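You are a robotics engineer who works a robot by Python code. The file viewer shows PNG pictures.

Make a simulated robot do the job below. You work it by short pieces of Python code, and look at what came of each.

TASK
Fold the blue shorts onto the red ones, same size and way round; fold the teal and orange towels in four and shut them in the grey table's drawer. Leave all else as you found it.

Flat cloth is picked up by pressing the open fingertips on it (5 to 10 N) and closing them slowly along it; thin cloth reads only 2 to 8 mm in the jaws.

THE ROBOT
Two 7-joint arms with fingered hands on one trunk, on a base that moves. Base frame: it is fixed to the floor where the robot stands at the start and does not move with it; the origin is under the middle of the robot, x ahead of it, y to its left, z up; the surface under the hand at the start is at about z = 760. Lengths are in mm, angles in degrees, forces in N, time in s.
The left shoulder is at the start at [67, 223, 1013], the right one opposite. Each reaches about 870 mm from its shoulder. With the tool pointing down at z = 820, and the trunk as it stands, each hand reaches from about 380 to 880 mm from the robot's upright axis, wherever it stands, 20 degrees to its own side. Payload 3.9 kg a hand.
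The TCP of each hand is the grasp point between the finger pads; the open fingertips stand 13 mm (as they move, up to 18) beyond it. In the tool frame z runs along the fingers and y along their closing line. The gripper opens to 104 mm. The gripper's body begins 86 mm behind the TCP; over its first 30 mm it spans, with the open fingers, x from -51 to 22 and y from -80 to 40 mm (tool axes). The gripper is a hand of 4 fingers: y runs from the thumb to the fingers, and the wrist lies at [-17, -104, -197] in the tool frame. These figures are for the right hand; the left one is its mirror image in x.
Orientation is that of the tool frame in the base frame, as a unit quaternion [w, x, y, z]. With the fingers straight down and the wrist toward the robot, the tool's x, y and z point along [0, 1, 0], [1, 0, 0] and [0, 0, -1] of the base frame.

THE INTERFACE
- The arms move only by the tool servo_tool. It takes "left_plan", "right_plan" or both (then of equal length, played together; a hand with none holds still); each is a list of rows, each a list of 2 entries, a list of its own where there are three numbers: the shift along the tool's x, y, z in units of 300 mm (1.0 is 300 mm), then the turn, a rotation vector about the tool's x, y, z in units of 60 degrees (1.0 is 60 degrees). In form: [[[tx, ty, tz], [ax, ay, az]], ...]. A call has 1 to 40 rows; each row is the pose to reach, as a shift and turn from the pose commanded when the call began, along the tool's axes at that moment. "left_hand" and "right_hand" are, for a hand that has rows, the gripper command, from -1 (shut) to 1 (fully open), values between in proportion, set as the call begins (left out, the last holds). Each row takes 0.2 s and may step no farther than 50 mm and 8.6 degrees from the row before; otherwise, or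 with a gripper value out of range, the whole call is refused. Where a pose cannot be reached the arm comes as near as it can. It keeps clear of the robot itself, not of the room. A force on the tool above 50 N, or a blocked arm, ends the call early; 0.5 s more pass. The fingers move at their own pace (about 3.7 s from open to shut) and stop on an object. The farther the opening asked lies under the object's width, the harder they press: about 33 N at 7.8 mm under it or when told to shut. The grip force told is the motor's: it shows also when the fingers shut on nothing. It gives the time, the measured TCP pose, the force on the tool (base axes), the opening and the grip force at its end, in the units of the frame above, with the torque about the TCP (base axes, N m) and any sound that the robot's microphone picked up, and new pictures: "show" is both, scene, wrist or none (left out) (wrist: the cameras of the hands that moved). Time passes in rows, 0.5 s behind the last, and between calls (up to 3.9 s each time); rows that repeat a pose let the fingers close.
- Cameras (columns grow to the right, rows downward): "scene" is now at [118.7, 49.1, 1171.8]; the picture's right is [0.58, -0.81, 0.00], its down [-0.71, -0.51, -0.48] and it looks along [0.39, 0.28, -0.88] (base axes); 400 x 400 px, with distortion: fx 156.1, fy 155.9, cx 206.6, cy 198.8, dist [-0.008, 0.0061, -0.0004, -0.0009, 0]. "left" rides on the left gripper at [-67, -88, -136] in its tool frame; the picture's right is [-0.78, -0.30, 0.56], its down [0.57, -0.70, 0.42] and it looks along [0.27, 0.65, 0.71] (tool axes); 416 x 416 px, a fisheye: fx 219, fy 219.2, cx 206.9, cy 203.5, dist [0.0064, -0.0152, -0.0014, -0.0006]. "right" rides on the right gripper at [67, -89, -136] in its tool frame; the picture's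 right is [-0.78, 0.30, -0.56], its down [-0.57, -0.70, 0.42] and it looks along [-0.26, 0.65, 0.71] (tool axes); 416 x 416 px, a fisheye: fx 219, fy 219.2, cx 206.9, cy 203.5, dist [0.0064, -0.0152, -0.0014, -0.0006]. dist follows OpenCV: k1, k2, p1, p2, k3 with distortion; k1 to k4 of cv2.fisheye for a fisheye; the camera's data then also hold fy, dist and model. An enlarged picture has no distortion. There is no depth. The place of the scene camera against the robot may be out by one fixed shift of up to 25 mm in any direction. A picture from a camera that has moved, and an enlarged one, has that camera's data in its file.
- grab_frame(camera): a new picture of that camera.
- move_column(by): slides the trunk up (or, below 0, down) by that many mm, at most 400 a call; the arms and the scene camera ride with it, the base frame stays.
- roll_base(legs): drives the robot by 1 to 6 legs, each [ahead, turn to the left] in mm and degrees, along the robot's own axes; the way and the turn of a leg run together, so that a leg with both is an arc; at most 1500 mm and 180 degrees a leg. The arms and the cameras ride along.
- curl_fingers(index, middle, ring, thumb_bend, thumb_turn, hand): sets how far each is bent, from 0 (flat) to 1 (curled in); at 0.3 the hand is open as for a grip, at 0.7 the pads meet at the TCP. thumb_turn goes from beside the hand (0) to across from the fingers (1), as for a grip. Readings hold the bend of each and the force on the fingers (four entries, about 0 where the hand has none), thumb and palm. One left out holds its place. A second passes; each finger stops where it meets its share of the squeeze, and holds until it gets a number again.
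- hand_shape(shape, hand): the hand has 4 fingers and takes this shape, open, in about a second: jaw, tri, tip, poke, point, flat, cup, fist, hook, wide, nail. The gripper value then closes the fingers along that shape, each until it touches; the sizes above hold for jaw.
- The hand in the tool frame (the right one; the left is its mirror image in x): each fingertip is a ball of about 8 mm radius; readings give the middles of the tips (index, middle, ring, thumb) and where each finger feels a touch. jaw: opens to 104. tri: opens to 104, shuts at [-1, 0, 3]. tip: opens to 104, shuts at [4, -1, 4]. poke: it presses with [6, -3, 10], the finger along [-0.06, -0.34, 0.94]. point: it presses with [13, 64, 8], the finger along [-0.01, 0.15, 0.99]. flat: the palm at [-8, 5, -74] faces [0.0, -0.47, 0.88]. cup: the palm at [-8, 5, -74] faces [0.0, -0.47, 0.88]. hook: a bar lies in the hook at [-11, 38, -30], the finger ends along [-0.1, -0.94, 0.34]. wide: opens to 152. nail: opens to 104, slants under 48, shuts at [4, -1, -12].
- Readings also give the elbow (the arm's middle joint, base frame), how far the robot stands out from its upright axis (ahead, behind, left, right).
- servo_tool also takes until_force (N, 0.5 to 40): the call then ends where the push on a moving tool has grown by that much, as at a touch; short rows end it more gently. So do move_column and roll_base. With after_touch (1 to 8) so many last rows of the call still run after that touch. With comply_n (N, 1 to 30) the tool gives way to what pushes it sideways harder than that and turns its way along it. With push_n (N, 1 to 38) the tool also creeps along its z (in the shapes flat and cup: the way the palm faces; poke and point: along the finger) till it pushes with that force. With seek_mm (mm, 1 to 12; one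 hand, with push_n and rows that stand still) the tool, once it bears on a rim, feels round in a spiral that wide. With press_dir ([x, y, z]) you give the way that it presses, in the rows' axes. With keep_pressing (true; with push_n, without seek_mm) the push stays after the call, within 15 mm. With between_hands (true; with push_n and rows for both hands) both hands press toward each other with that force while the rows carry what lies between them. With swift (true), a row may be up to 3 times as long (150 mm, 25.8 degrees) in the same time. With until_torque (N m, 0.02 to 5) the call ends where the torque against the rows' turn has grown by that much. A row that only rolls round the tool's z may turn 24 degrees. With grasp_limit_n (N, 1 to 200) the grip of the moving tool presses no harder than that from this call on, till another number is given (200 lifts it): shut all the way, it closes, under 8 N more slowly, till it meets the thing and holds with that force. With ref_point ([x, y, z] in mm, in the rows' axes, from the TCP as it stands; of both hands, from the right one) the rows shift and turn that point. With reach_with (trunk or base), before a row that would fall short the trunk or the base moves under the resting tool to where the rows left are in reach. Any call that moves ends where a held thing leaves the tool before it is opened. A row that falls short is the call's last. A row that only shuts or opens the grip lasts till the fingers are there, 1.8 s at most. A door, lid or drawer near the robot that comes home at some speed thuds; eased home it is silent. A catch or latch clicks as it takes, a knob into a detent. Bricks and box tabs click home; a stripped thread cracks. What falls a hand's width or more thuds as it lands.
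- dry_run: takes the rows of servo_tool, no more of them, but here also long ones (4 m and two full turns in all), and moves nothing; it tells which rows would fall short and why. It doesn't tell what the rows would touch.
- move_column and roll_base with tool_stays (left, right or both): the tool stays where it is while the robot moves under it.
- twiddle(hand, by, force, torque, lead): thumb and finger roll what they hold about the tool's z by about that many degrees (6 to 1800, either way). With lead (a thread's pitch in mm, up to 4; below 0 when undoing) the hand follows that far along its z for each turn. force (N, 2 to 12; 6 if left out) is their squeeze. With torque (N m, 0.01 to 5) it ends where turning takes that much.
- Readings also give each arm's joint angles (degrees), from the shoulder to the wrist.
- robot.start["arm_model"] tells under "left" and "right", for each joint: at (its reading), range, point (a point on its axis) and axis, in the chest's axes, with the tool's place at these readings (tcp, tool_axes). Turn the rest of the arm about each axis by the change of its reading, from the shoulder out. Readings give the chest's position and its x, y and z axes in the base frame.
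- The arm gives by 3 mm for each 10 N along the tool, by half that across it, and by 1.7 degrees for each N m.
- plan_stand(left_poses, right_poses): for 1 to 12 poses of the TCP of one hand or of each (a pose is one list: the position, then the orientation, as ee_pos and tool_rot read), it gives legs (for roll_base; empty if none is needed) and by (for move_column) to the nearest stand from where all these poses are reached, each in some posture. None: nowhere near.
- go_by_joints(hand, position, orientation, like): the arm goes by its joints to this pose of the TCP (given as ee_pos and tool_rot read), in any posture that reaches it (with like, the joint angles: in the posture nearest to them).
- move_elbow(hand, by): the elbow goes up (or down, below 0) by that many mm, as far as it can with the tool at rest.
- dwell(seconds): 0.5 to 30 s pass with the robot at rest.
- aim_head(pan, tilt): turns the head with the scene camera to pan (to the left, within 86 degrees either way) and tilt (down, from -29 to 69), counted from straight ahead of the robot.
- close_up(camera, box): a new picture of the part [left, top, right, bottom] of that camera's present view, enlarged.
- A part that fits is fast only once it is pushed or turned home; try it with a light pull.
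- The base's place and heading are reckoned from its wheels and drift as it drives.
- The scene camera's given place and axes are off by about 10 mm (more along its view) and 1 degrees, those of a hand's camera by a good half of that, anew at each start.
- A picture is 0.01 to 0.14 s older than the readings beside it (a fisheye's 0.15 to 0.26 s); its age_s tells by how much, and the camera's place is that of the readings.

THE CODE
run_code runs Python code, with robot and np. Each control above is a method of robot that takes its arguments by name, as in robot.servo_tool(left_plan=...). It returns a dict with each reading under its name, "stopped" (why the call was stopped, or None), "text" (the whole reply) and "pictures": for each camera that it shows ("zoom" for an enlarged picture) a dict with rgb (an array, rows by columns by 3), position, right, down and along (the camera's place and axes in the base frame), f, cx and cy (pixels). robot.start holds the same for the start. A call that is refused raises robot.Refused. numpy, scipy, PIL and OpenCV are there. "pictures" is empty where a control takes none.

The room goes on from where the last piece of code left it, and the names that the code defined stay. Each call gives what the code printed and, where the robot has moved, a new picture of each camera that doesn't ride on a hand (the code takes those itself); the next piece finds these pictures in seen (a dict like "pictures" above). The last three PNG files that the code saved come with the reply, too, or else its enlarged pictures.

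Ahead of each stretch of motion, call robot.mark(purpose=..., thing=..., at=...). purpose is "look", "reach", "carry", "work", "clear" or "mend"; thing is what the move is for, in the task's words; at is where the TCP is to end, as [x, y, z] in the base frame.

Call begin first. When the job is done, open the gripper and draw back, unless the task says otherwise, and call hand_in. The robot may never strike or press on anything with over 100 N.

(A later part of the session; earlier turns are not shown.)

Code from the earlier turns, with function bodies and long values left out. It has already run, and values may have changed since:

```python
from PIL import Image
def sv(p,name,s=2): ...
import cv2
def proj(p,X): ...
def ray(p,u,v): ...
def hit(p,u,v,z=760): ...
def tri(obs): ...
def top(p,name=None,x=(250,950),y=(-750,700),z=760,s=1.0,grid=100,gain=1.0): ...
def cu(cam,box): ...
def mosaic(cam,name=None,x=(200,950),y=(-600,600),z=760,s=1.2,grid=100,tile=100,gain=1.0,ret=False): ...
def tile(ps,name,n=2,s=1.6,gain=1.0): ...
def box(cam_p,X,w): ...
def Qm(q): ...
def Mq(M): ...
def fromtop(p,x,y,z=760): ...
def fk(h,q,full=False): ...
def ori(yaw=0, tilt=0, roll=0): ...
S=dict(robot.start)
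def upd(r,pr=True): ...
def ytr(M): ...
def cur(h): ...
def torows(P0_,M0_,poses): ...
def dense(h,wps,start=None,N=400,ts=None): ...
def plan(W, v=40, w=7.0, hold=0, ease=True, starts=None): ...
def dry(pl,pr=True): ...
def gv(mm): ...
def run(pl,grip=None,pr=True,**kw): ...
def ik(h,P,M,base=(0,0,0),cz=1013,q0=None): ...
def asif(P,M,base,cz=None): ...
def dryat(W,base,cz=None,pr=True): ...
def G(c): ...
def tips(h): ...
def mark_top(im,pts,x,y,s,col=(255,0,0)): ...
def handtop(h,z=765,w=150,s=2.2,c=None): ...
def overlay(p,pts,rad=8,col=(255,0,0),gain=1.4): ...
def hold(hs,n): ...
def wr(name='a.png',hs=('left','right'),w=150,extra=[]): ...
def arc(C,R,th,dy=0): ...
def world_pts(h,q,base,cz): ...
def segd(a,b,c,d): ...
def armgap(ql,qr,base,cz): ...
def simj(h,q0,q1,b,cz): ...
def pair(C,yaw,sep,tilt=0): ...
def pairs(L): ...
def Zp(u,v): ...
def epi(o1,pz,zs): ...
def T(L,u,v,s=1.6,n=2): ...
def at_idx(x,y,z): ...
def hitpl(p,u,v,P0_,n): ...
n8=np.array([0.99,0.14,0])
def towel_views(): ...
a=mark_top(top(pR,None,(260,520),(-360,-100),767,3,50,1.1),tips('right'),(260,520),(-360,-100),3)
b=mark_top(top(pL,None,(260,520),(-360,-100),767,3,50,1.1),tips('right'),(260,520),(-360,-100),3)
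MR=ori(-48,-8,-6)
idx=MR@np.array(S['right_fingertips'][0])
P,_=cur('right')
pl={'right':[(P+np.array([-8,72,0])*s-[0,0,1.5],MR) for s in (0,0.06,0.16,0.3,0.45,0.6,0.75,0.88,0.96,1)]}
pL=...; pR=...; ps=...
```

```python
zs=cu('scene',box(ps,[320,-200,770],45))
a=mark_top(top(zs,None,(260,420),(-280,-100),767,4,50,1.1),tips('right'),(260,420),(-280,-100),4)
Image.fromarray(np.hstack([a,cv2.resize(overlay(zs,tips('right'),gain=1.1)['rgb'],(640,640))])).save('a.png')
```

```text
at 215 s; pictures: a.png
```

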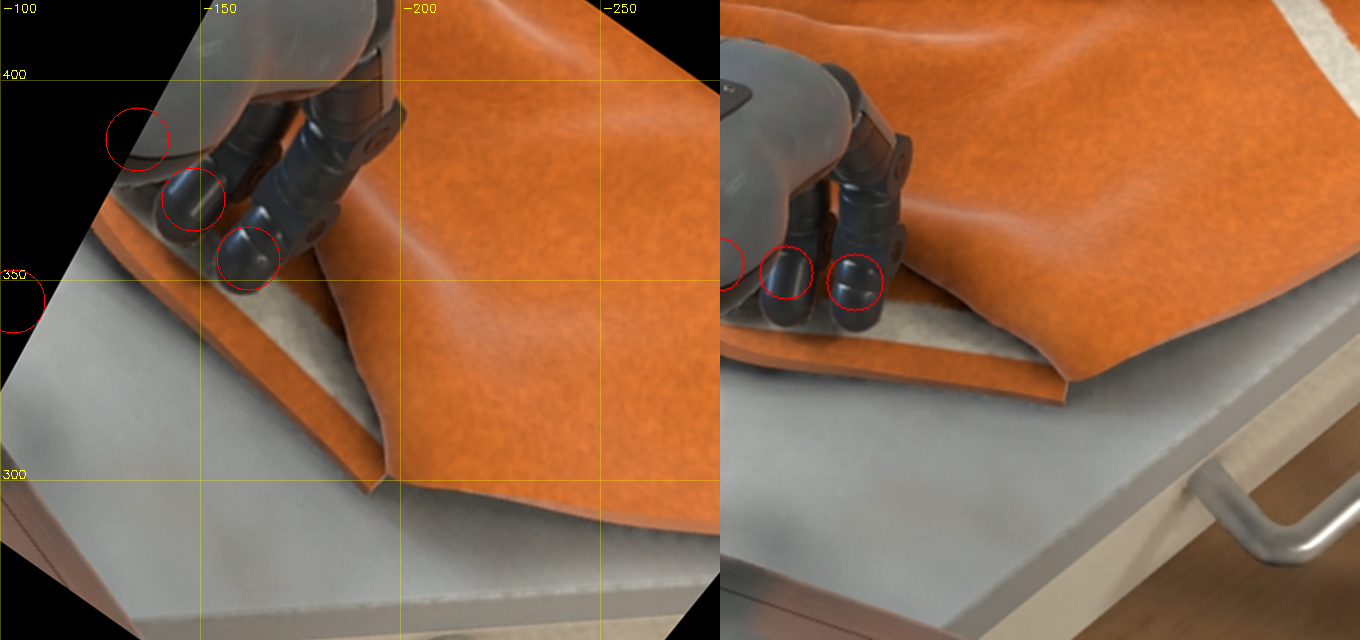

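```python
P,_=cur('right')
MR=ori(-22,24); th=MR@np.array(S['right_fingertips'][3])
def at_th(x,y,z): return np.array([x,y,z])-th
pl=plan({'right':[(P+[-6,3,25],ori(-42,0,-3)),(at_th(325,-175,805),MR),(at_th(327,-184,780),MR)]},v=18,w=6)
pl2={'right':pl['right']+[(at_th(327,-110,775),MR)]}
if 'every row' in dry(pl2)['text']:
    run(pl,pr=False)
    P,_=cur('right')
    run({'right':[(P-[0,0,2],MR)]*6},push_n=3,press_dir=(MR.T@[0,0,-1.]).tolist())
    pR=G('right'); ps=G('scene')
    tile([cu('right',box(pR,cur('right')[0],160)),cu('scene',box(ps,[320,-200,770],45))],'a.png',gain=1.2)
```

```text
every row is in reach
right fingertips at the last pose, as now bent (base frame): [[374.0, -119.0, 794.0], [366.0, -137.0, 795.0], [358.0, -156.0, 797.0], [327.0, -109.0, 774.0]]
t 219.4 stopped None base [-50.3, 19.7, -23.2] chest z 1163.1
  left [508.1, -119.5, 839.1] ytr [-49.8  -0.2   0.2] F [-0.1, 0.4, 0.0] open 0.0 grip 15.3 ff [0.0, 0.1, 0.0, 0.1, 0.0, 0.1] q [24, 35, -37, 112, 28, -72, 25] elb [291, 268, 950]
  right [347.4, -191.8, 787.8] ytr [-22.1  24.4   0.3] F [-1.0, 0.9, 3.7] open 32.6 grip 0.0 ff [0.0, 0.0, 0.1, 0.0, 0.1, 0.1] q [11, 38, -69, 118, -39, -72, 86] elb [-71, -381, 925]
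  | right joints allow a turn about the tool's z of: [80.0, -130.0]
at 219 s; pictures: scene, a.png
```

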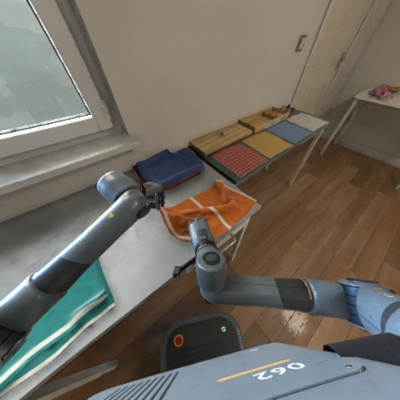

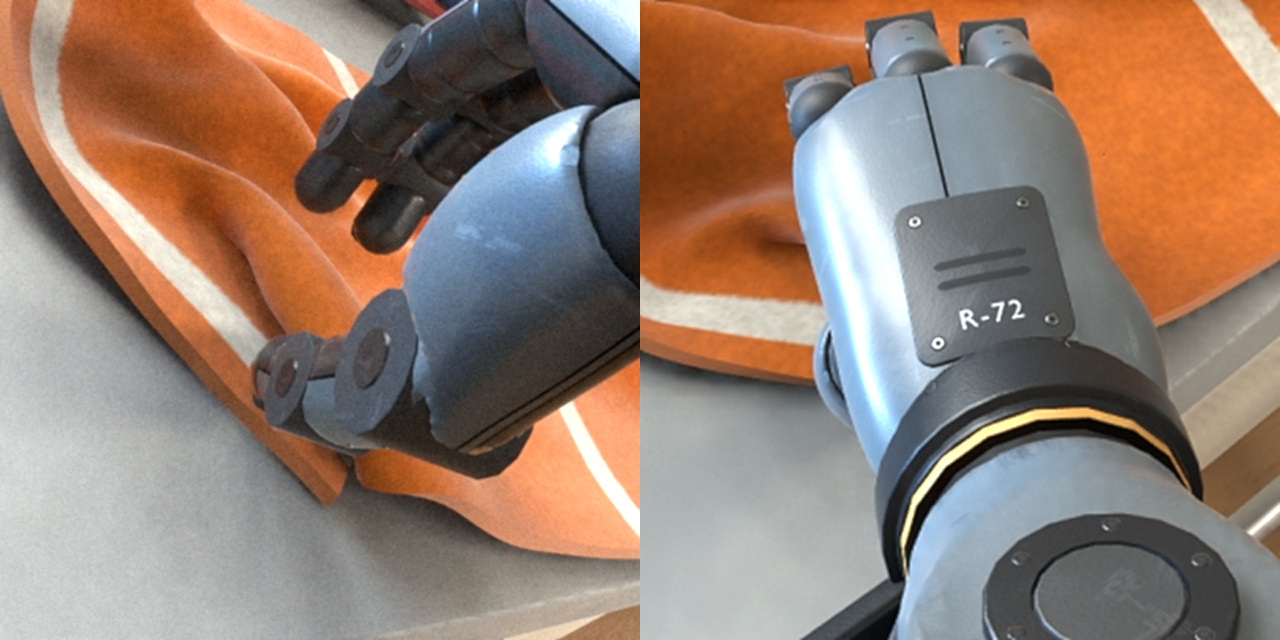

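```python
P,_=cur('right')
pl={'right':[(P+np.array([-8,75,0])*s-[0,0,1],MR) for s in (0.06,0.16,0.3,0.45,0.6,0.75,0.88,0.96,1)]}
run(pl,push_n=3.5,press_dir=(MR.T@[0,0,-1.]).tolist())
pR=G('right'); pL=G('left'); ps=G('scene')
tile([cu('right',box(pR,cur('right')[0],220)),cu('left',box(pL,[340,-170,770],200)),cu('scene',box(ps,[370,-220,790],80))],'a.png',gain=1.2)
```

```text
t 221.6 stopped None base [-50.3, 19.7, -23.2] chest z 1163.0
  left [508.3, -119.6, 839.0] ytr [-49.8  -0.2   0.2] F [-0.1, 0.3, 0.2] open 0.0 grip 14.8 ff [0.1, 0.0, 0.0, 0.0, 0.0, 0.1] q [24, 35, -37, 112, 28, -72, 25] elb [291, 268, 950]
  right [339.7, -116.8, 787.4] ytr [-21.9  23.8  -0.1] F [-0.1, -0.5, 3.5] open 35.3 grip 0.1 ff [0.0, 0.0, 0.0, 0.0, 0.1, 0.0] q [11, 26, -75, 113, -44, -80, 83] elb [-51, -328, 896]
  | right joints allow a turn about the tool's z of: [60.0, -130.0]
at 222 s; pictures: scene, a.png
```

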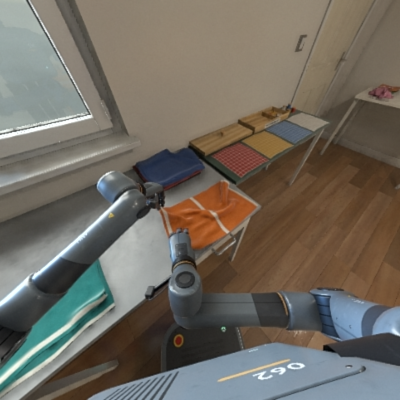

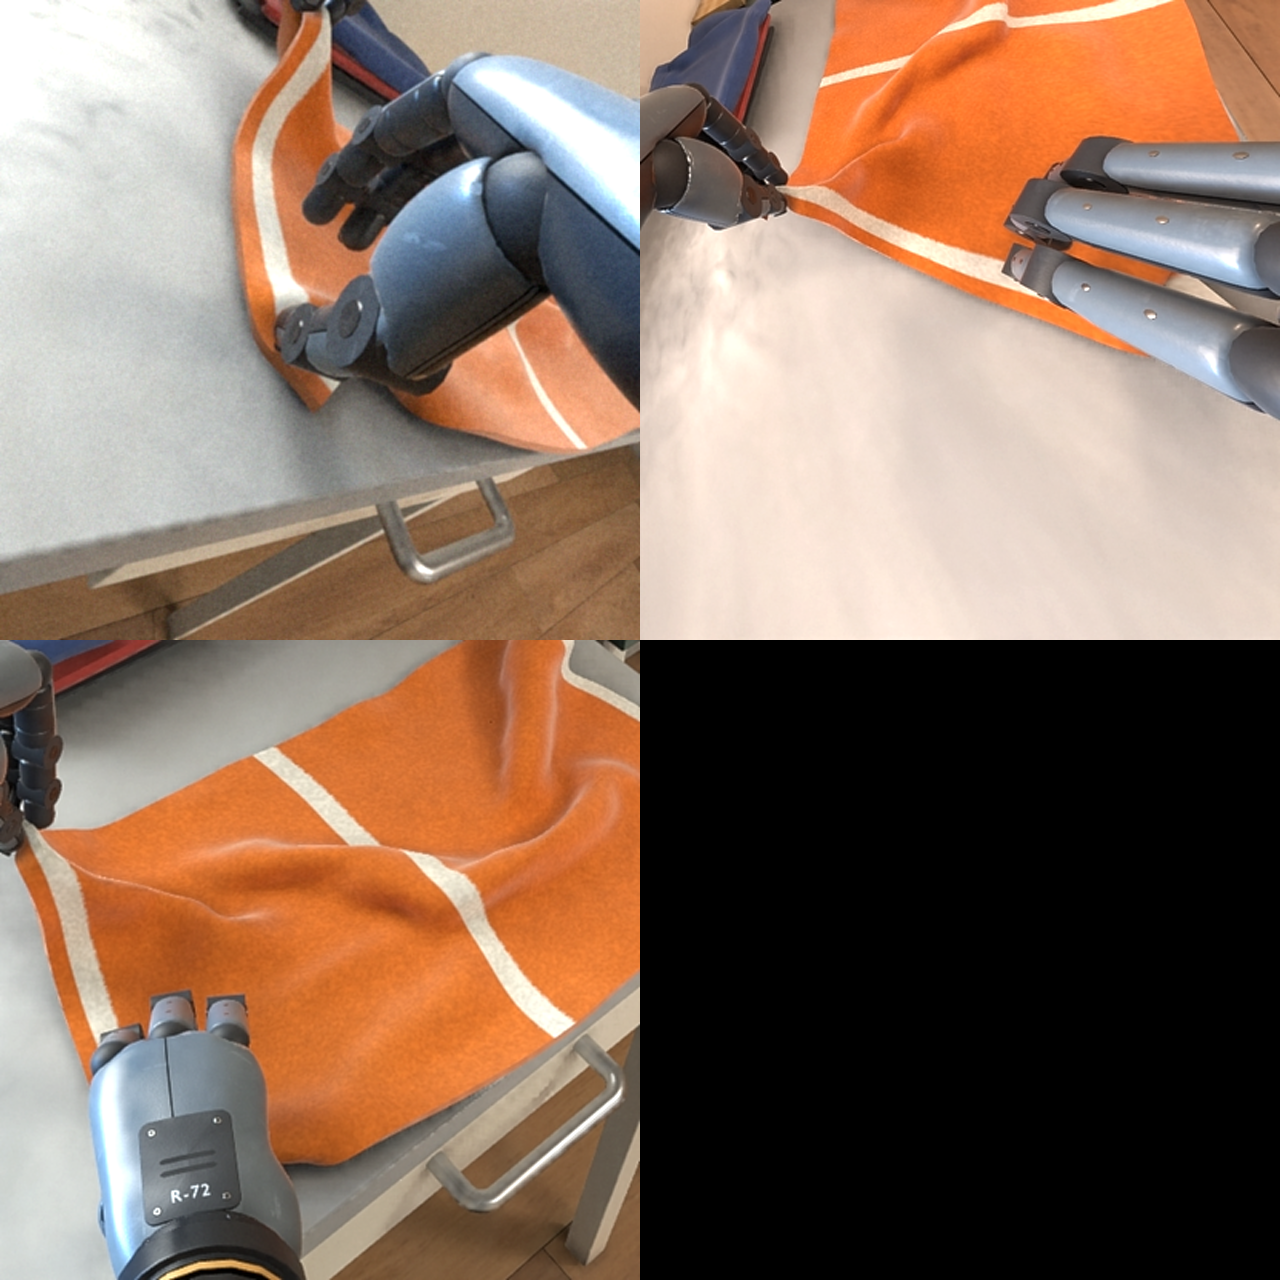

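```python
P,_=cur('right'); MR=ori(-45)
pl=plan({'right':[(P+[-2,0,14],ori(-23,22)),([322,-135,815],MR)]},v=18,w=6)
if 'every row' in dry(pl)['text']:
    run(pl,grip={'right':gv(32)})
    a,R1=handtop('right',z=766,w=90,s=3.5); z=cu('right',box(R1,[320,-135,766],150))
    Image.fromarray(np.hstack([a,cv2.resize(np.asarray(z['rgb']).astype(np.uint8),(a.shape[0],a.shape[0]))])).save('a.png'); print(tips('right'))
    _=mosaic('scene','b.png',x=(250,450),y=(-300,-50),gain=1.1,s=3,tile=67,z=766,grid=50)
```

```text
every row is in reach
right fingertips at the last pose, as now bent (base frame): [[346.0, -146.0, 810.0], [332.0, -161.0, 811.0], [317.0, -175.0, 813.0], [304.0, -117.0, 811.0]]
t 224.0 stopped None base [-50.3, 19.7, -23.2] chest z 1163.4
  left [508.5, -119.5, 838.8] ytr [-49.8  -0.2   0.2] F [0.0, 0.3, 0.0] open 0.0 grip 14.2 ff [0.1, 0.1, 0.0, 0.0, 0.0, 0.0] q [24, 35, -37, 112, 28, -72, 25] elb [291, 268, 950]
  right [321.8, -134.9, 813.1] ytr [-45.    0.3   0.2] F [-0.1, 0.4, 0.3] open 31.4 grip 0.0 ff [0.1, 0.1, 0.0, 0.0, 0.0, 0.0] q [8, 9, -61, 116, -27, -106, 76] elb [-30, -251, 878]
  | right joints allow a turn about the tool's z of: [10.0, -200.0]
[[ 345.3 -144.8  808.8]
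 [ 331.3 -159.8  809.4]
 [ 316.9 -174.3  812. ]
 [ 304.3 -117.1  810.9]]
at 224 s; pictures: scene, a.png, b.png
```

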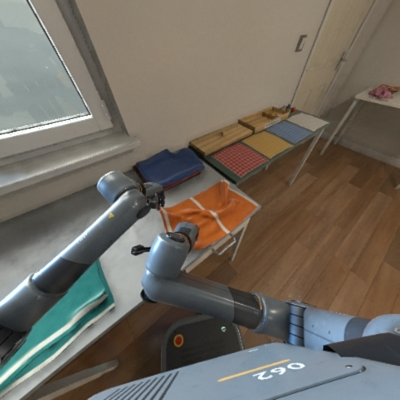

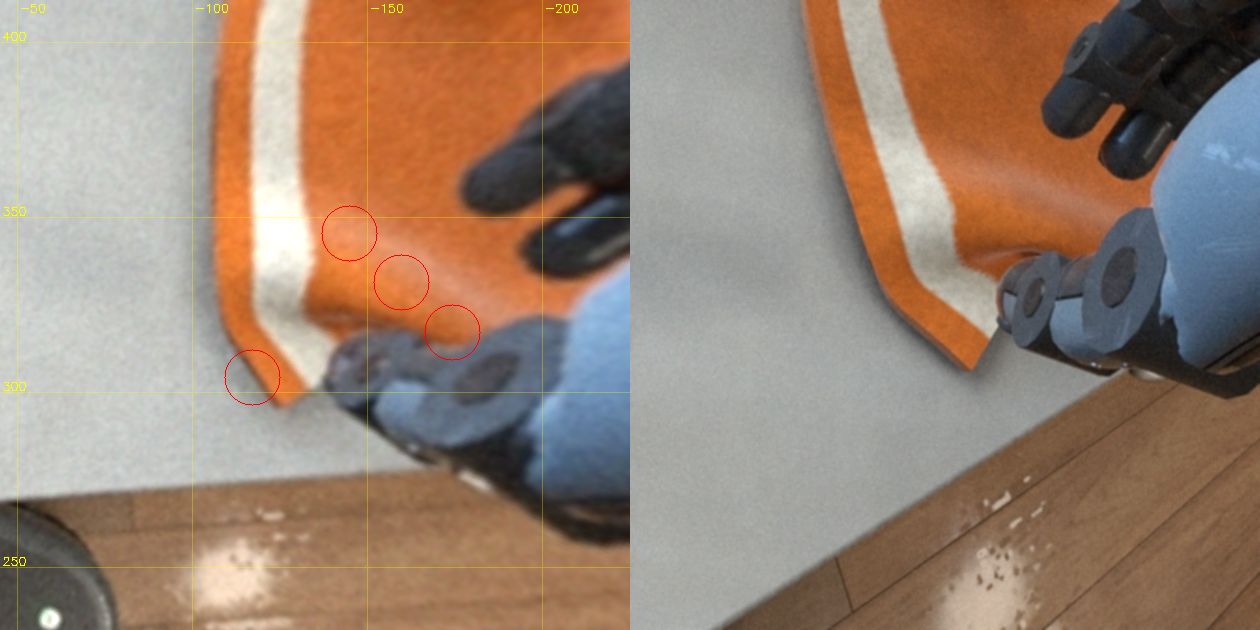

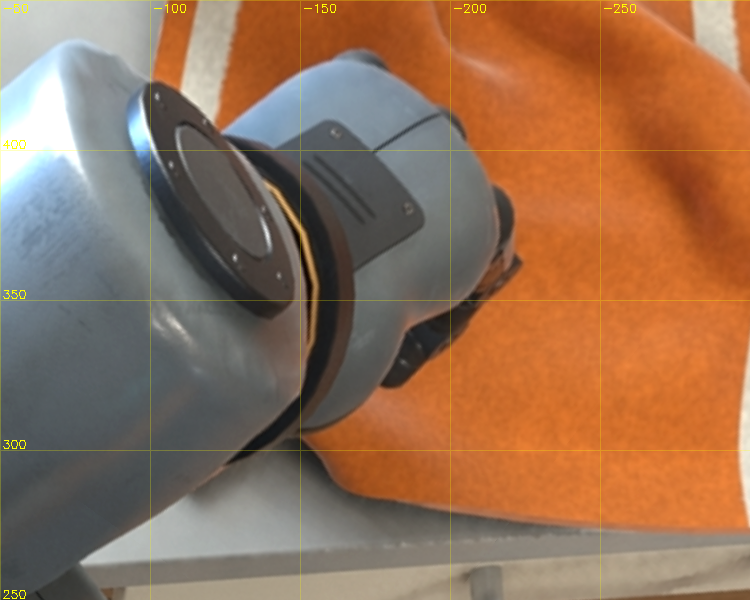

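```python
MR=ori(-54)
pl=plan({'right':[([339,-124,800],MR),([339,-124,784],MR)]},v=14,w=4)
if 'every row' in dry(pl)['text']:
    run(pl,pr=False)
    run(hold(['right'],5),push_n=7,pr=False)
    o=wr(hs=['right'],w=130)
    r=run(hold(['right'],8),grip={'right':-1},push_n=7,grasp_limit_n=15); print(S['right_fingertips'])
    wr(hs=['right'],w=130,extra=o)
```

```text
every row is in reach
right fingertips at the last pose, as now bent (base frame): [[360.0, -137.0, 780.0], [345.0, -150.0, 781.0], [328.0, -162.0, 784.0], [325.0, -104.0, 782.0]]
t 230.1 stopped None base [-50.3, 19.7, -23.2] chest z 1163.5
  left [507.8, -119.5, 839.4] ytr [-49.8  -0.2   0.2] F [0.0, 0.2, 0.2] open 0.0 grip 15.9 ff [0.1, 0.2, 0.1, 0.0, 0.0, 0.0] q [24, 35, -37, 112, 28, -72, 26] elb [291, 268, 950]
  right [339.7, -124.3, 777.5] ytr [-54.4  -0.   -0.1] F [0.4, -0.5, 6.5] open 0.0 grip 15.3 ff [0.0, 0.0, 0.0, 0.0, 0.0, 0.0] q [8, 3, -60, 104, -30, -105, 85] elb [-16, -224, 878]
  | right joints allow a turn about the tool's z of: [10.0, -190.0]
[[6.4, 8.5, 5.1], [-10.3, 6.8, 4.1], [-28.6, 0.9, -0.1], [-0.6, -10.0, 4.2]]
at 230 s; pictures: scene, a.png
```

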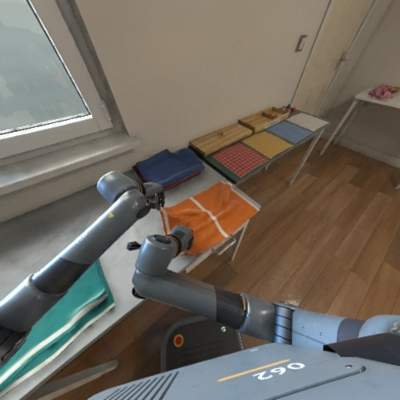

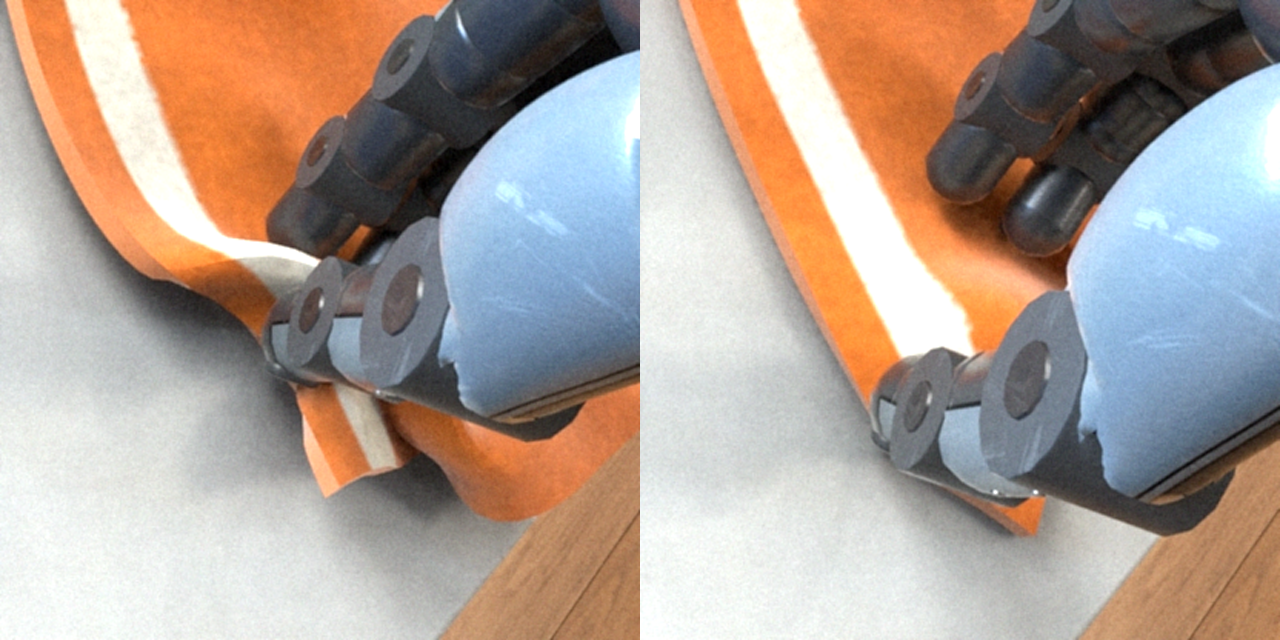

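```python
robot.mark(purpose='work',thing='spread the orange towel',at=[420,-125,1225])
SEP=221
W={'left':[([520,-122,900],ori(-52)),([518,-100,1000],ori(-46,4)),([480,-50,1120],ori(-28,12)),([462,-20,1225],ori(-18,20))],
   'right':[([338,-160,880],ori(-50)),([350,-235,1000],ori(-42,4)),([380,-247,1120],ori(-28,12)),([394,-230,1225],ori(-18,20))]}
pl=plan(W,v=32)
if 'every row' in dry(pl)['text']:
    run(pl)
    upd(robot.roll_base(legs=[[-100,22]]))
    upd(robot.aim_head(pan=0,tilt=45),False)
    ps=G('scene'); C_=(cur('left')[0]+cur('right')[0])/2
    wr(w=260,extra=[cu('scene',box(ps,C_-[0,0,170],220))])
```

```text
every row is in reach
left fingertips at the last pose, as now bent (base frame): [[468.0, -30.0, 1223.0], [475.0, -13.0, 1223.0], [472.0, 7.0, 1224.0], [456.0, -17.0, 1218.0]]
right fingertips at the last pose, as now bent (base frame): [[407.0, -226.0, 1219.0], [400.0, -243.0, 1218.0], [388.0, -258.0, 1221.0], [388.0, -228.0, 1214.0]]
t 235.6 stopped None base [-50.3, 19.7, -23.2] chest z 1164.5
  left [462.0, -21.3, 1226.2] ytr [-18.   19.8  -0.2] F [-1.3, -4.9, 0.1] open 0.0 grip 15.3 ff [0.1, 0.1, 0.0, 0.1, 0.0, 0.0] q [59, 62, -18, 142, 53, -113, 69] elb [382, 305, 1149]
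  right [395.0, -228.1, 1221.8] ytr [-17.4  19.9  -0.2] F [1.6, 5.3, 0.0] open 0.0 grip 15.0 ff [0.1, 0.0, 0.0, 0.0, 0.0, 0.0] q [91, 70, -54, 137, 62, -89, 81] elb [48, -476, 1267]
  | left joints allow a turn about the tool's z of: [240.0, -120.0] | right joints allow a turn about the tool's z of: [130.0, -240.0]
t 238.2 stopped None base [-148.4, 40.5, -1.1] chest z 1164.6
  left [342.3, 195.2, 1225.8] ytr [ 4.1 19.8 -0.1] F [0.7, -5.1, 0.0] open 0.0 grip 14.4 ff [0.0, 0.1, 0.0, 0.1, 0.1, 0.1] q [58, 62, -18, 142, 52, -112, 69] elb [145, 468, 1148]
  right [358.0, -21.6, 1222.2] ytr [ 4.8 20.   0.1] F [-0.5, 5.1, 0.1] open 0.0 grip 15.0 ff [0.0, 0.1, 0.0, 0.1, 0.1, 0.1] q [91, 70, -54, 137, 62, -89, 81] elb [129, -382, 1267]
at 243 s; pictures: scene, a.png
```

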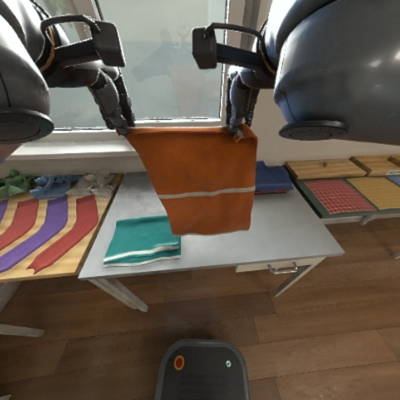

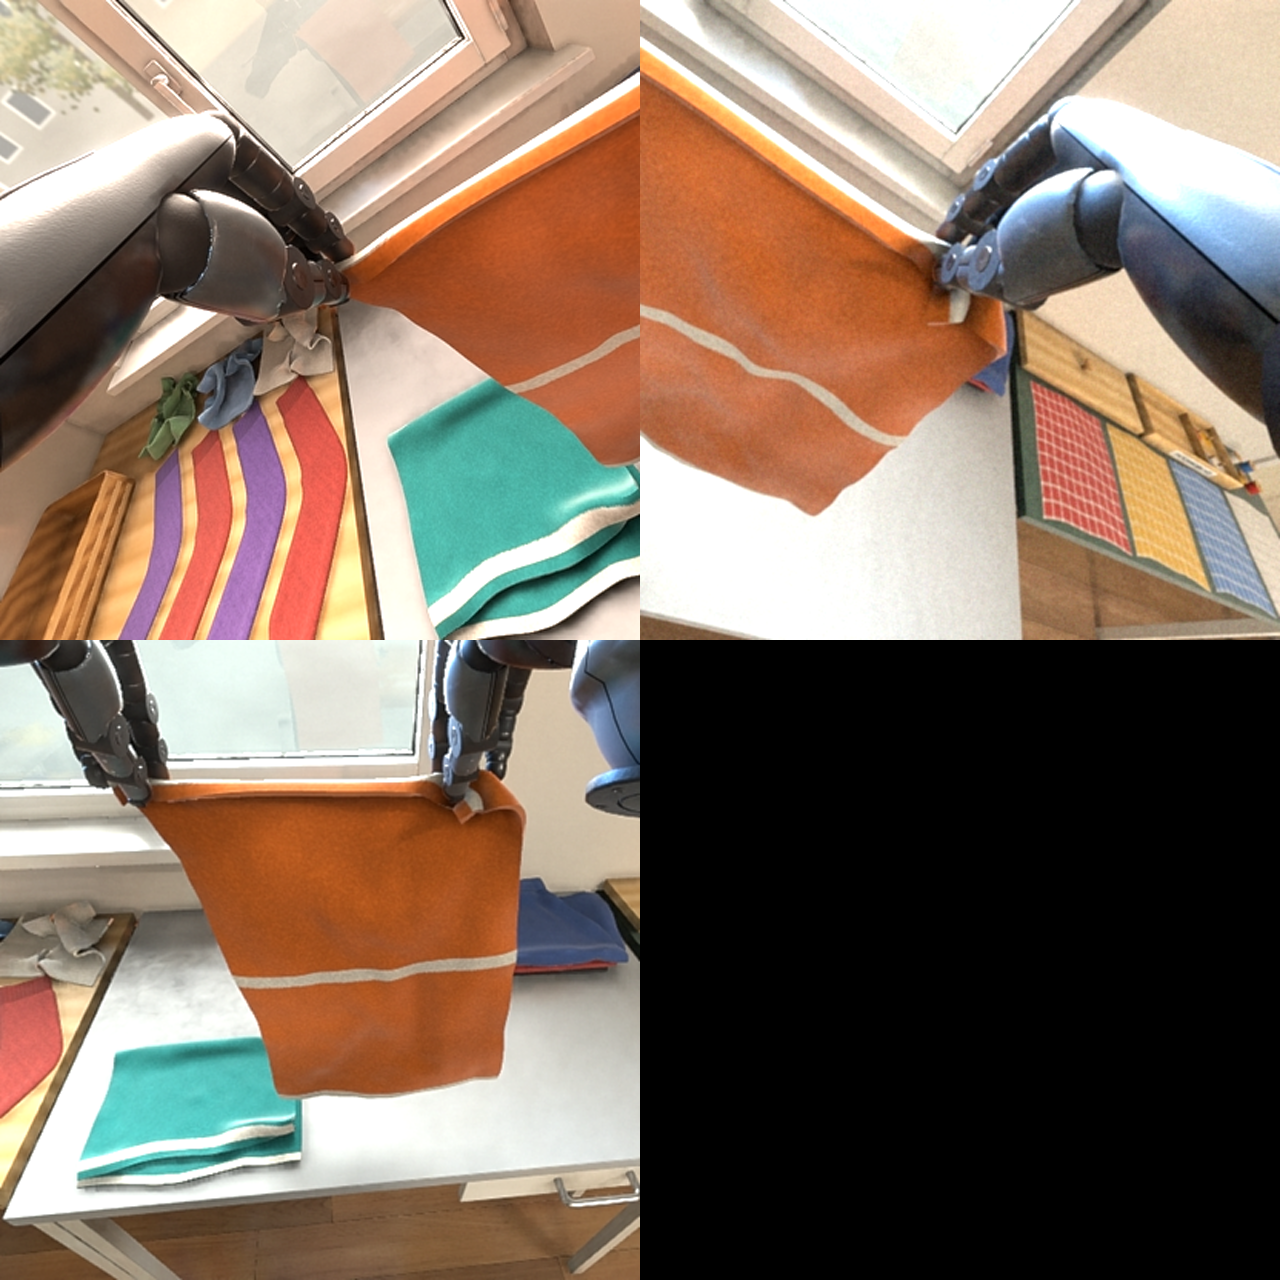

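```python
robot.mark(purpose='work',thing='fold the orange towel in half',at=[350,-55,790])
SEP=212
pl=plan(pairs([([305,-30,1205],4,SEP,15),([285,-55,1168],4,SEP,14),([335,-53,1135],4,SEP,15),([460,-45,1040],4,SEP,18),([578,-37,968],4,SEP,20)]),v=26)
if 'every row' in dry(pl)['text']:
    run(pl)
    ps=G('scene')
    _=mosaic('scene','b.png',x=(220,640),y=(-280,180),gain=1.1,s=2,tile=70,z=765,grid=50)
```

```text
right hand would fall short: row 6, 7, 8, 9 (row 6: joint 4, 6 at its end (1 is at the shoulder); short by 17.0 mm and 0.0 degrees; another posture of the arm reaches the last pose; with reach_with the robot looks for a place from which the rows are in reach)
left fingertips at the last pose, as now bent (base frame): [[580.0, 64.0, 964.0], [580.0, 82.0, 965.0], [570.0, 99.0, 966.0], [563.0, 72.0, 960.0]]
right fingertips at the last pose, as now bent (base frame): [[596.0, -137.0, 965.0], [595.0, -155.0, 964.0], [589.0, -173.0, 967.0], [579.0, -145.0, 960.0]]
at 243 s; pictures: scene
```

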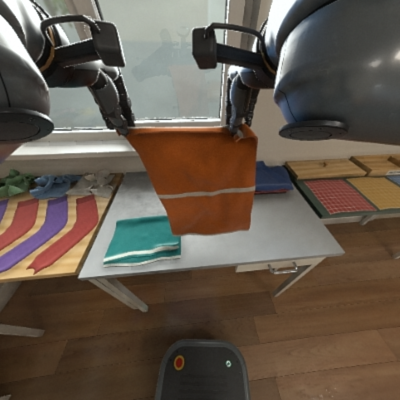

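```python
pl=plan(pairs([([332,-10,1205],4,SEP,15),([322,-45,1168],4,SEP,12),([368,-45,1135],4,SEP,14),([480,-40,1040],4,SEP,18),([592,-33,968],4,SEP,20)]),v=26)
if 'every row' in dry(pl)['text']:
    run(pl)
    ps=G('scene')
    _=mosaic('scene','b.png',x=(220,640),y=(-280,180),gain=1.1,s=2,tile=70,z=765,grid=50)
```

```text
every row is in reach
left fingertips at the last pose, as now bent (base frame): [[594.0, 68.0, 964.0], [594.0, 86.0, 965.0], [584.0, 103.0, 966.0], [577.0, 76.0, 960.0]]
right fingertips at the last pose, as now bent (base frame): [[609.0, -133.0, 965.0], [609.0, -151.0, 964.0], [603.0, -169.0, 967.0], [593.0, -141.0, 960.0]]
t 248.3 stopped None base [-148.4, 40.5, -1.0] chest z 1165.1
  left [584.8, 74.5, 966.3] ytr [ 3.9 19.8  0.1] F [0.0, -1.5, -0.1] open 0.0 grip 15.0 ff [0.0, 0.0, 0.1, 0.0, 0.1, 0.1] q [76, 42, -83, 90, 26, -64, 91] elb [216, 362, 1150]
  right [599.6, -139.4, 966.3] ytr [ 3.7 19.7 -0.5] F [-0.4, 2.2, 0.2] open 0.0 grip 15.1 ff [0.0, 0.0, 0.1, 0.1, 0.0, 0.0] q [45, 41, -40, 90, 21, -57, 46] elb [140, -331, 1031]
  | left joints allow a turn about the tool's z of: [60.0, -50.0] | right joints allow a turn about the tool's z of: [40.0, -100.0]
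at 249 s; pictures: scene, b.png
```

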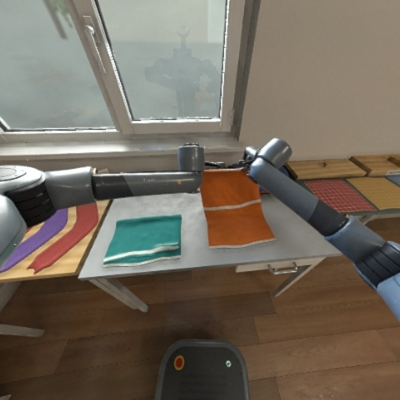

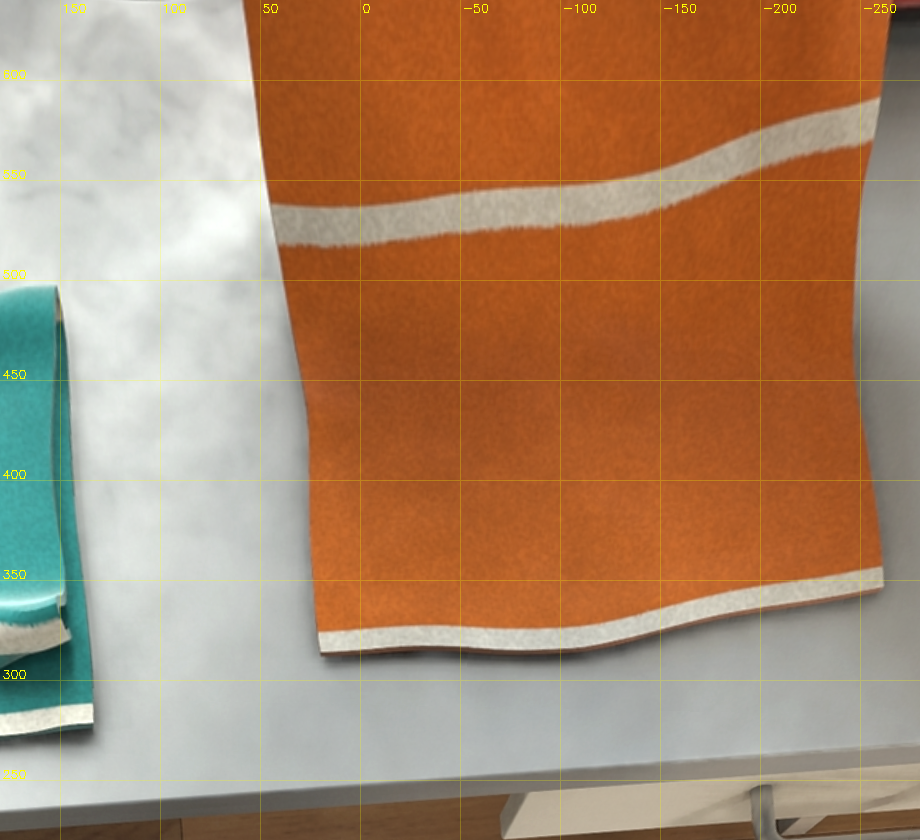

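```python
pl=plan(pairs([([565,-62,942],5,SEP,18),([498,-85,905],6.5,SEP,15),([438,-96,858],7,SEP,12),([405,-99,825],7,SEP,10)]),v=24)
if 'every row' in dry(pl)['text']:
    run(pl)
    pL=G('left'); pR=G('right'); X=(280,600); Yr=(-310,70)
    a=mark_top(top(pL,None,X,Yr,766,1.8,50,1.1),tips('left'),X,Yr,1.8)
    b=mark_top(top(pR,None,X,Yr,766,1.8,50,1.1),tips('right'),X,Yr,1.8)
    Image.fromarray(np.hstack([a,b])).save('a.png')
    _=mosaic('scene','c.png',x=(260,640),y=(-320,100),gain=1.1,s=2,tile=70,z=765,grid=50)
```

```text
every row is in reach
left fingertips at the last pose, as now bent (base frame): [[401.0, 0.0, 821.0], [400.0, 18.0, 821.0], [390.0, 35.0, 824.0], [384.0, 8.0, 819.0]]
right fingertips at the last pose, as now bent (base frame): [[428.0, -197.0, 821.0], [428.0, -215.0, 820.0], [423.0, -234.0, 824.0], [411.0, -206.0, 819.0]]
t 251.7 stopped None base [-148.4, 40.5, -1.0] chest z 1165.4
  left [392.4, 6.0, 825.1] ytr [ 7.1 10.3  0.2] F [0.4, -1.2, 0.1] open 0.0 grip 15.5 ff [0.1, 0.0, 0.2, 0.1, 0.0, 0.0] q [65, 34, -92, 108, 17, -85, 110] elb [204, 342, 1075]
  right [418.6, -204.4, 823.9] ytr [ 7.1 10.2  0.3] F [0.0, 1.5, 0.2] open 0.0 grip 14.7 ff [0.1, 0.0, 0.0, 0.0, 0.0, 0.0] q [10, 57, -34, 117, 18, -51, 49] elb [-17, -416, 1002]
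  | left joints allow a turn about the tool's z of: [240.0, -70.0] | right joints allow a turn about the tool's z of: [40.0, -220.0]
at 252 s; pictures: scene, a.png, c.png
```

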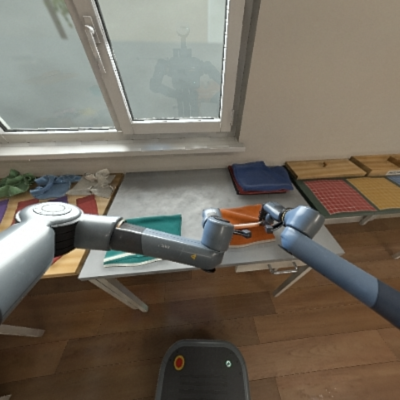

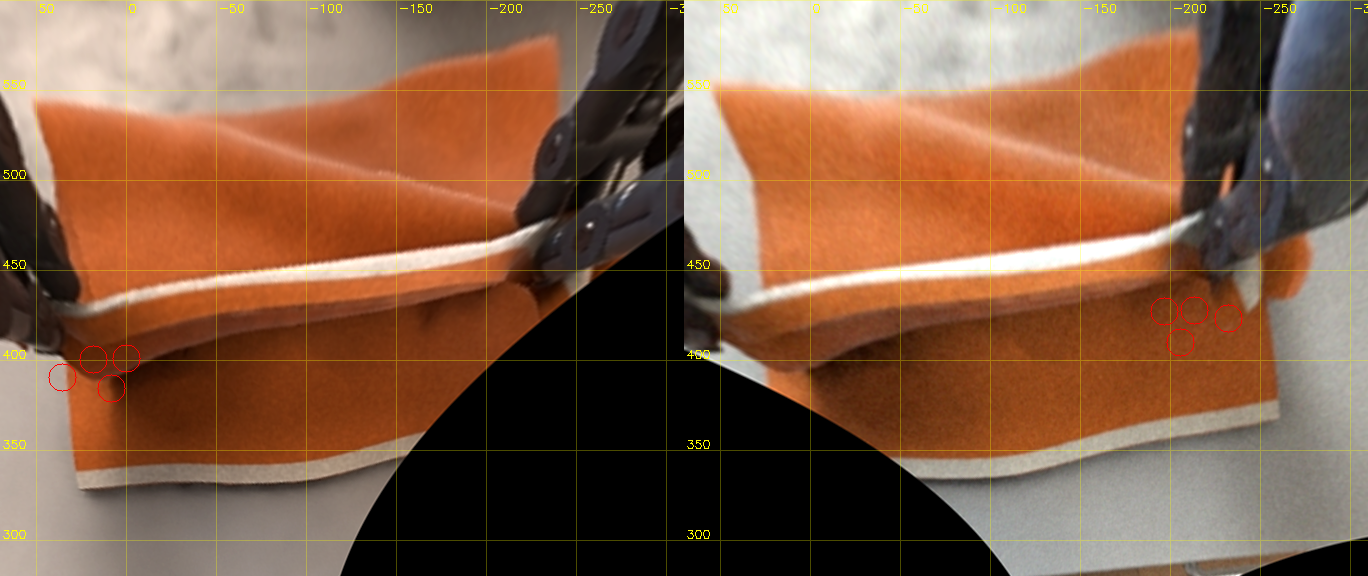

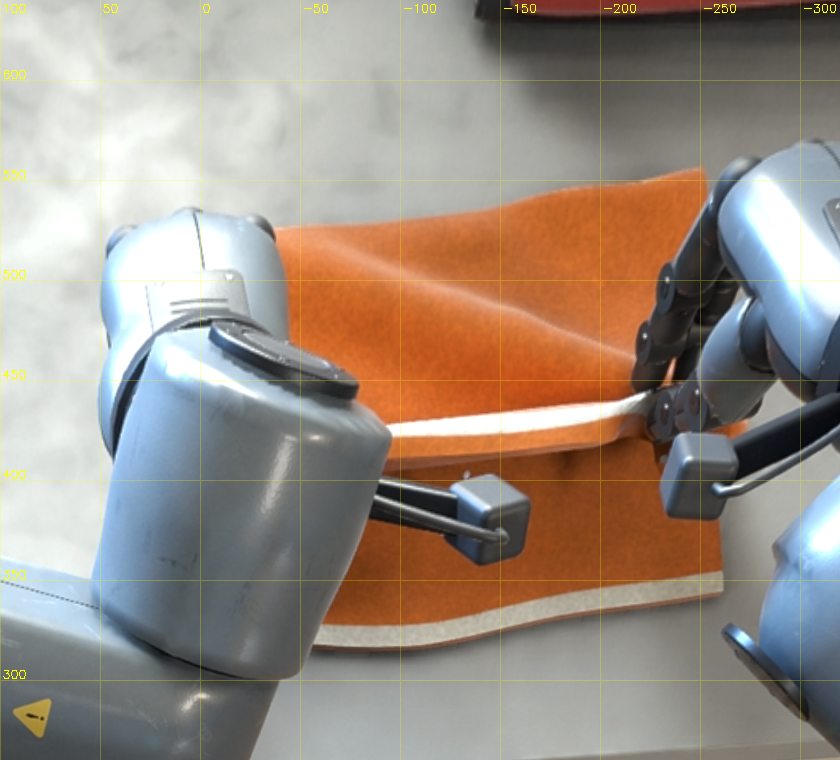

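```python
Mf=ori(8,12); FL=np.array([356,11,797.]); FR=np.array([384,-198,797.])
run(plan({'left':[([368,12,808],Mf),(FL,Mf)],'right':[([396,-197,808],Mf),(FR,Mf)]},v=14),pr=False)
ds=(1,3,5,7,8,8,8)
run({'left':[(FL-n8*d+[0,0,d*0.8],Mf) for d in ds],'right':[(FR-n8*d+[0,0,d*0.8],Mf) for d in ds]},grip={'left':gv(44),'right':gv(44)})
robot.mark(purpose='clear',thing='orange towel',at=[380,-198,850])
PL,_=cur('left');PR,_=cur('right')
run(plan({'left':[(PL+[3,0,15],Mf),(PL+[4,4,50],Mf)],'right':[(PR+[4,0,15],Mf),(PR+[6,-10,50],Mf)]},v=16))
pL=G('left'); pR=G('right'); X=(280,600); Yr=(-310,70)
a=mark_top(top(pL,None,X,Yr,770,1.8,50,1.1),tips('left'),X,Yr,1.8)
b=mark_top(top(pR,None,X,Yr,770,1.8,50,1.1),tips('right'),X,Yr,1.8)
Image.fromarray(np.hstack([a,b])).save('a.png'); wr('b.png',w=240)
```

```text
t 254.8 stopped None base [-148.4, 40.5, -1.0] chest z 1165.0
  left [348.8, 10.2, 803.5] ytr [ 7.9 12.  -0.2] F [0.0, 0.1, -0.2] open 43.3 grip 0.0 ff [0.0, 0.0, 0.0, 0.0, 0.1, 0.1] q [61, 34, -96, 113, 10, -91, 116] elb [195, 346, 1056]
  right [376.0, -199.5, 803.6] ytr [ 7.7 12.3  0.1] F [0.0, 0.5, -0.1] open 42.4 grip 0.1 ff [0.0, 0.0, 0.0, 0.0, 0.0, 0.0] q [0, 57, -34, 122, 8, -47, 53] elb [-60, -419, 996]
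  | left joints allow a turn about the tool's z of: [230.0, -60.0] | right joints allow a turn about the tool's z of: [40.0, -40.0]
t 256.4 stopped None base [-148.4, 40.5, -1.0] chest z 1164.0
  left [352.9, 14.5, 853.3] ytr [ 7.9 12.1 -0.3] F [0.3, 0.1, 0.1] open 43.3 grip 0.1 ff [0.0, 0.0, 0.0, 0.0, 0.0, 0.0] q [64, 37, -91, 119, 15, -94, 113] elb [201, 357, 1077]
  right [382.6, -209.8, 853.5] ytr [ 8.2 12.2  0.1] F [-0.1, 0.5, 0.0] open 42.4 grip 0.0 ff [0.0, 0.0, 0.0, 0.0, 0.0, 0.0] q [2, 64, -29, 127, 17, -50, 51] elb [-51, -436, 1024]
  | left joints allow a turn about the tool's z of: [110.0, -60.0] | right joints allow a turn about the tool's z of: [50.0, -40.0]
at 256 s; pictures: scene, a.png, b.png
```

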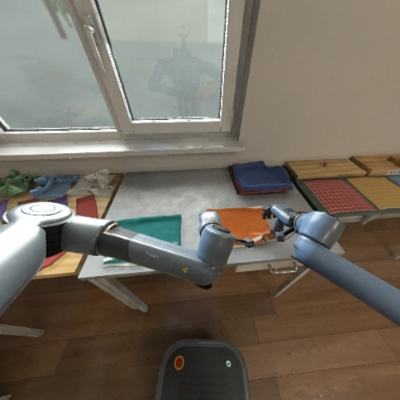

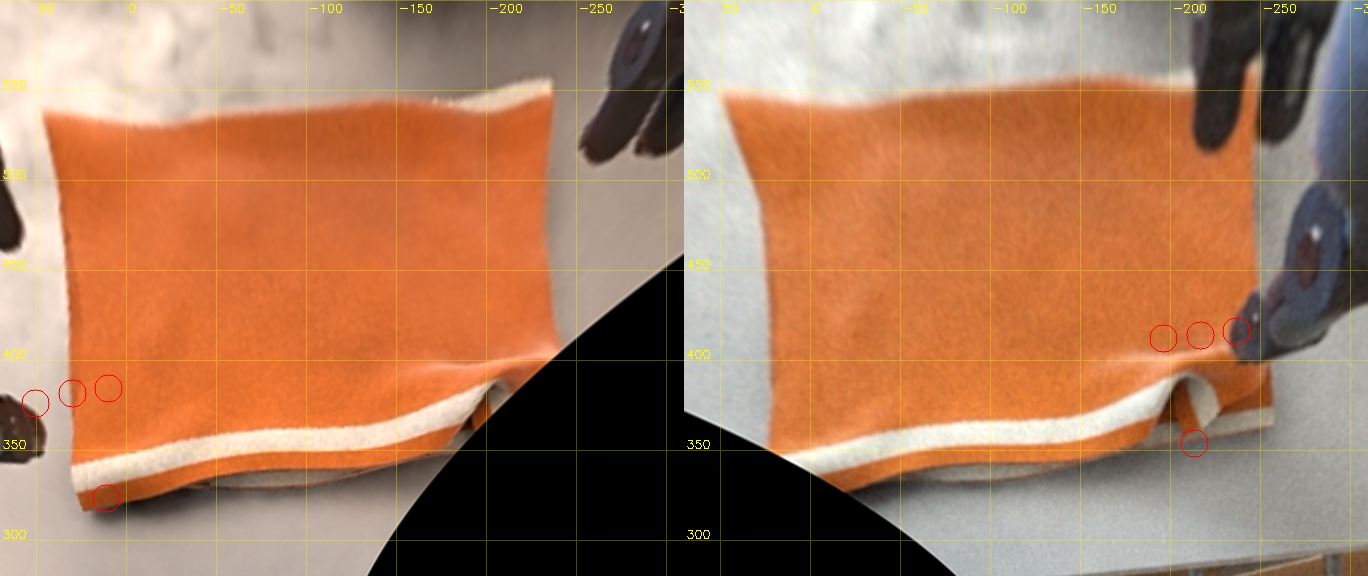

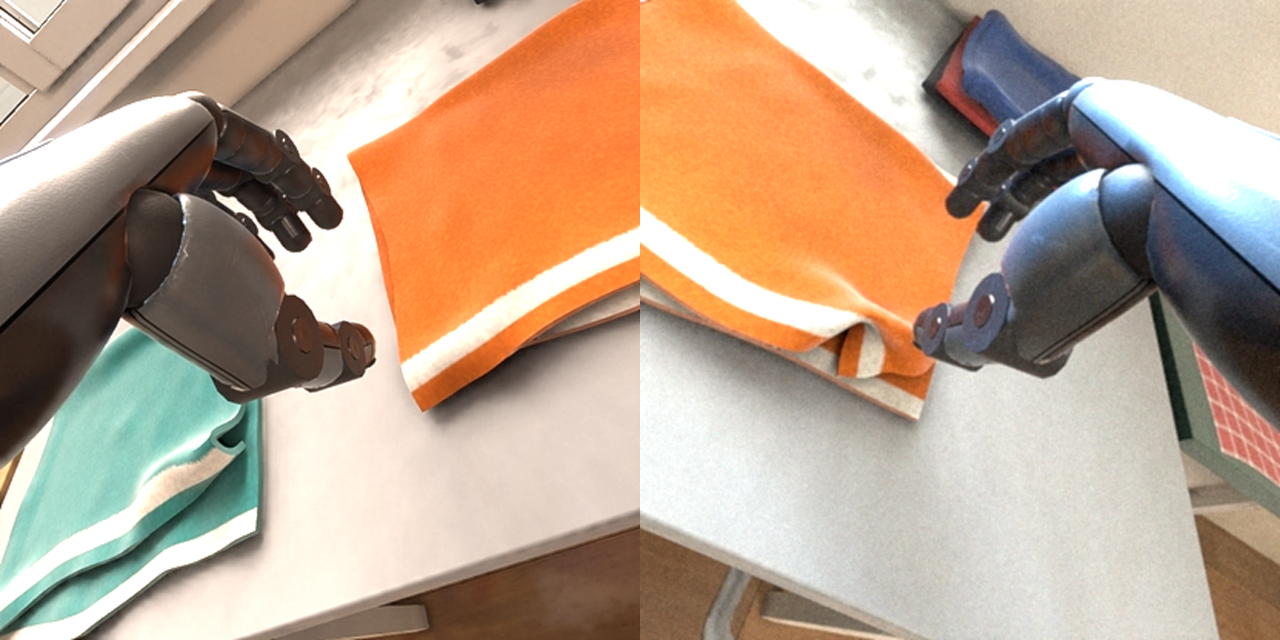

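```python
ps=G('scene'); pR=G('right'); pL=G('left')
F=[cu('scene',box(ps,[245,-270,720],45)),cu('right',box(pR,[245,-270,720],150)),cu('scene',box(ps,[260,-270,700],120)),cu('left',box(pL,[245,-270,720],150))]
tile(F,'a.png',gain=1.2)
```

```text
at 256 s; pictures: a.png
```

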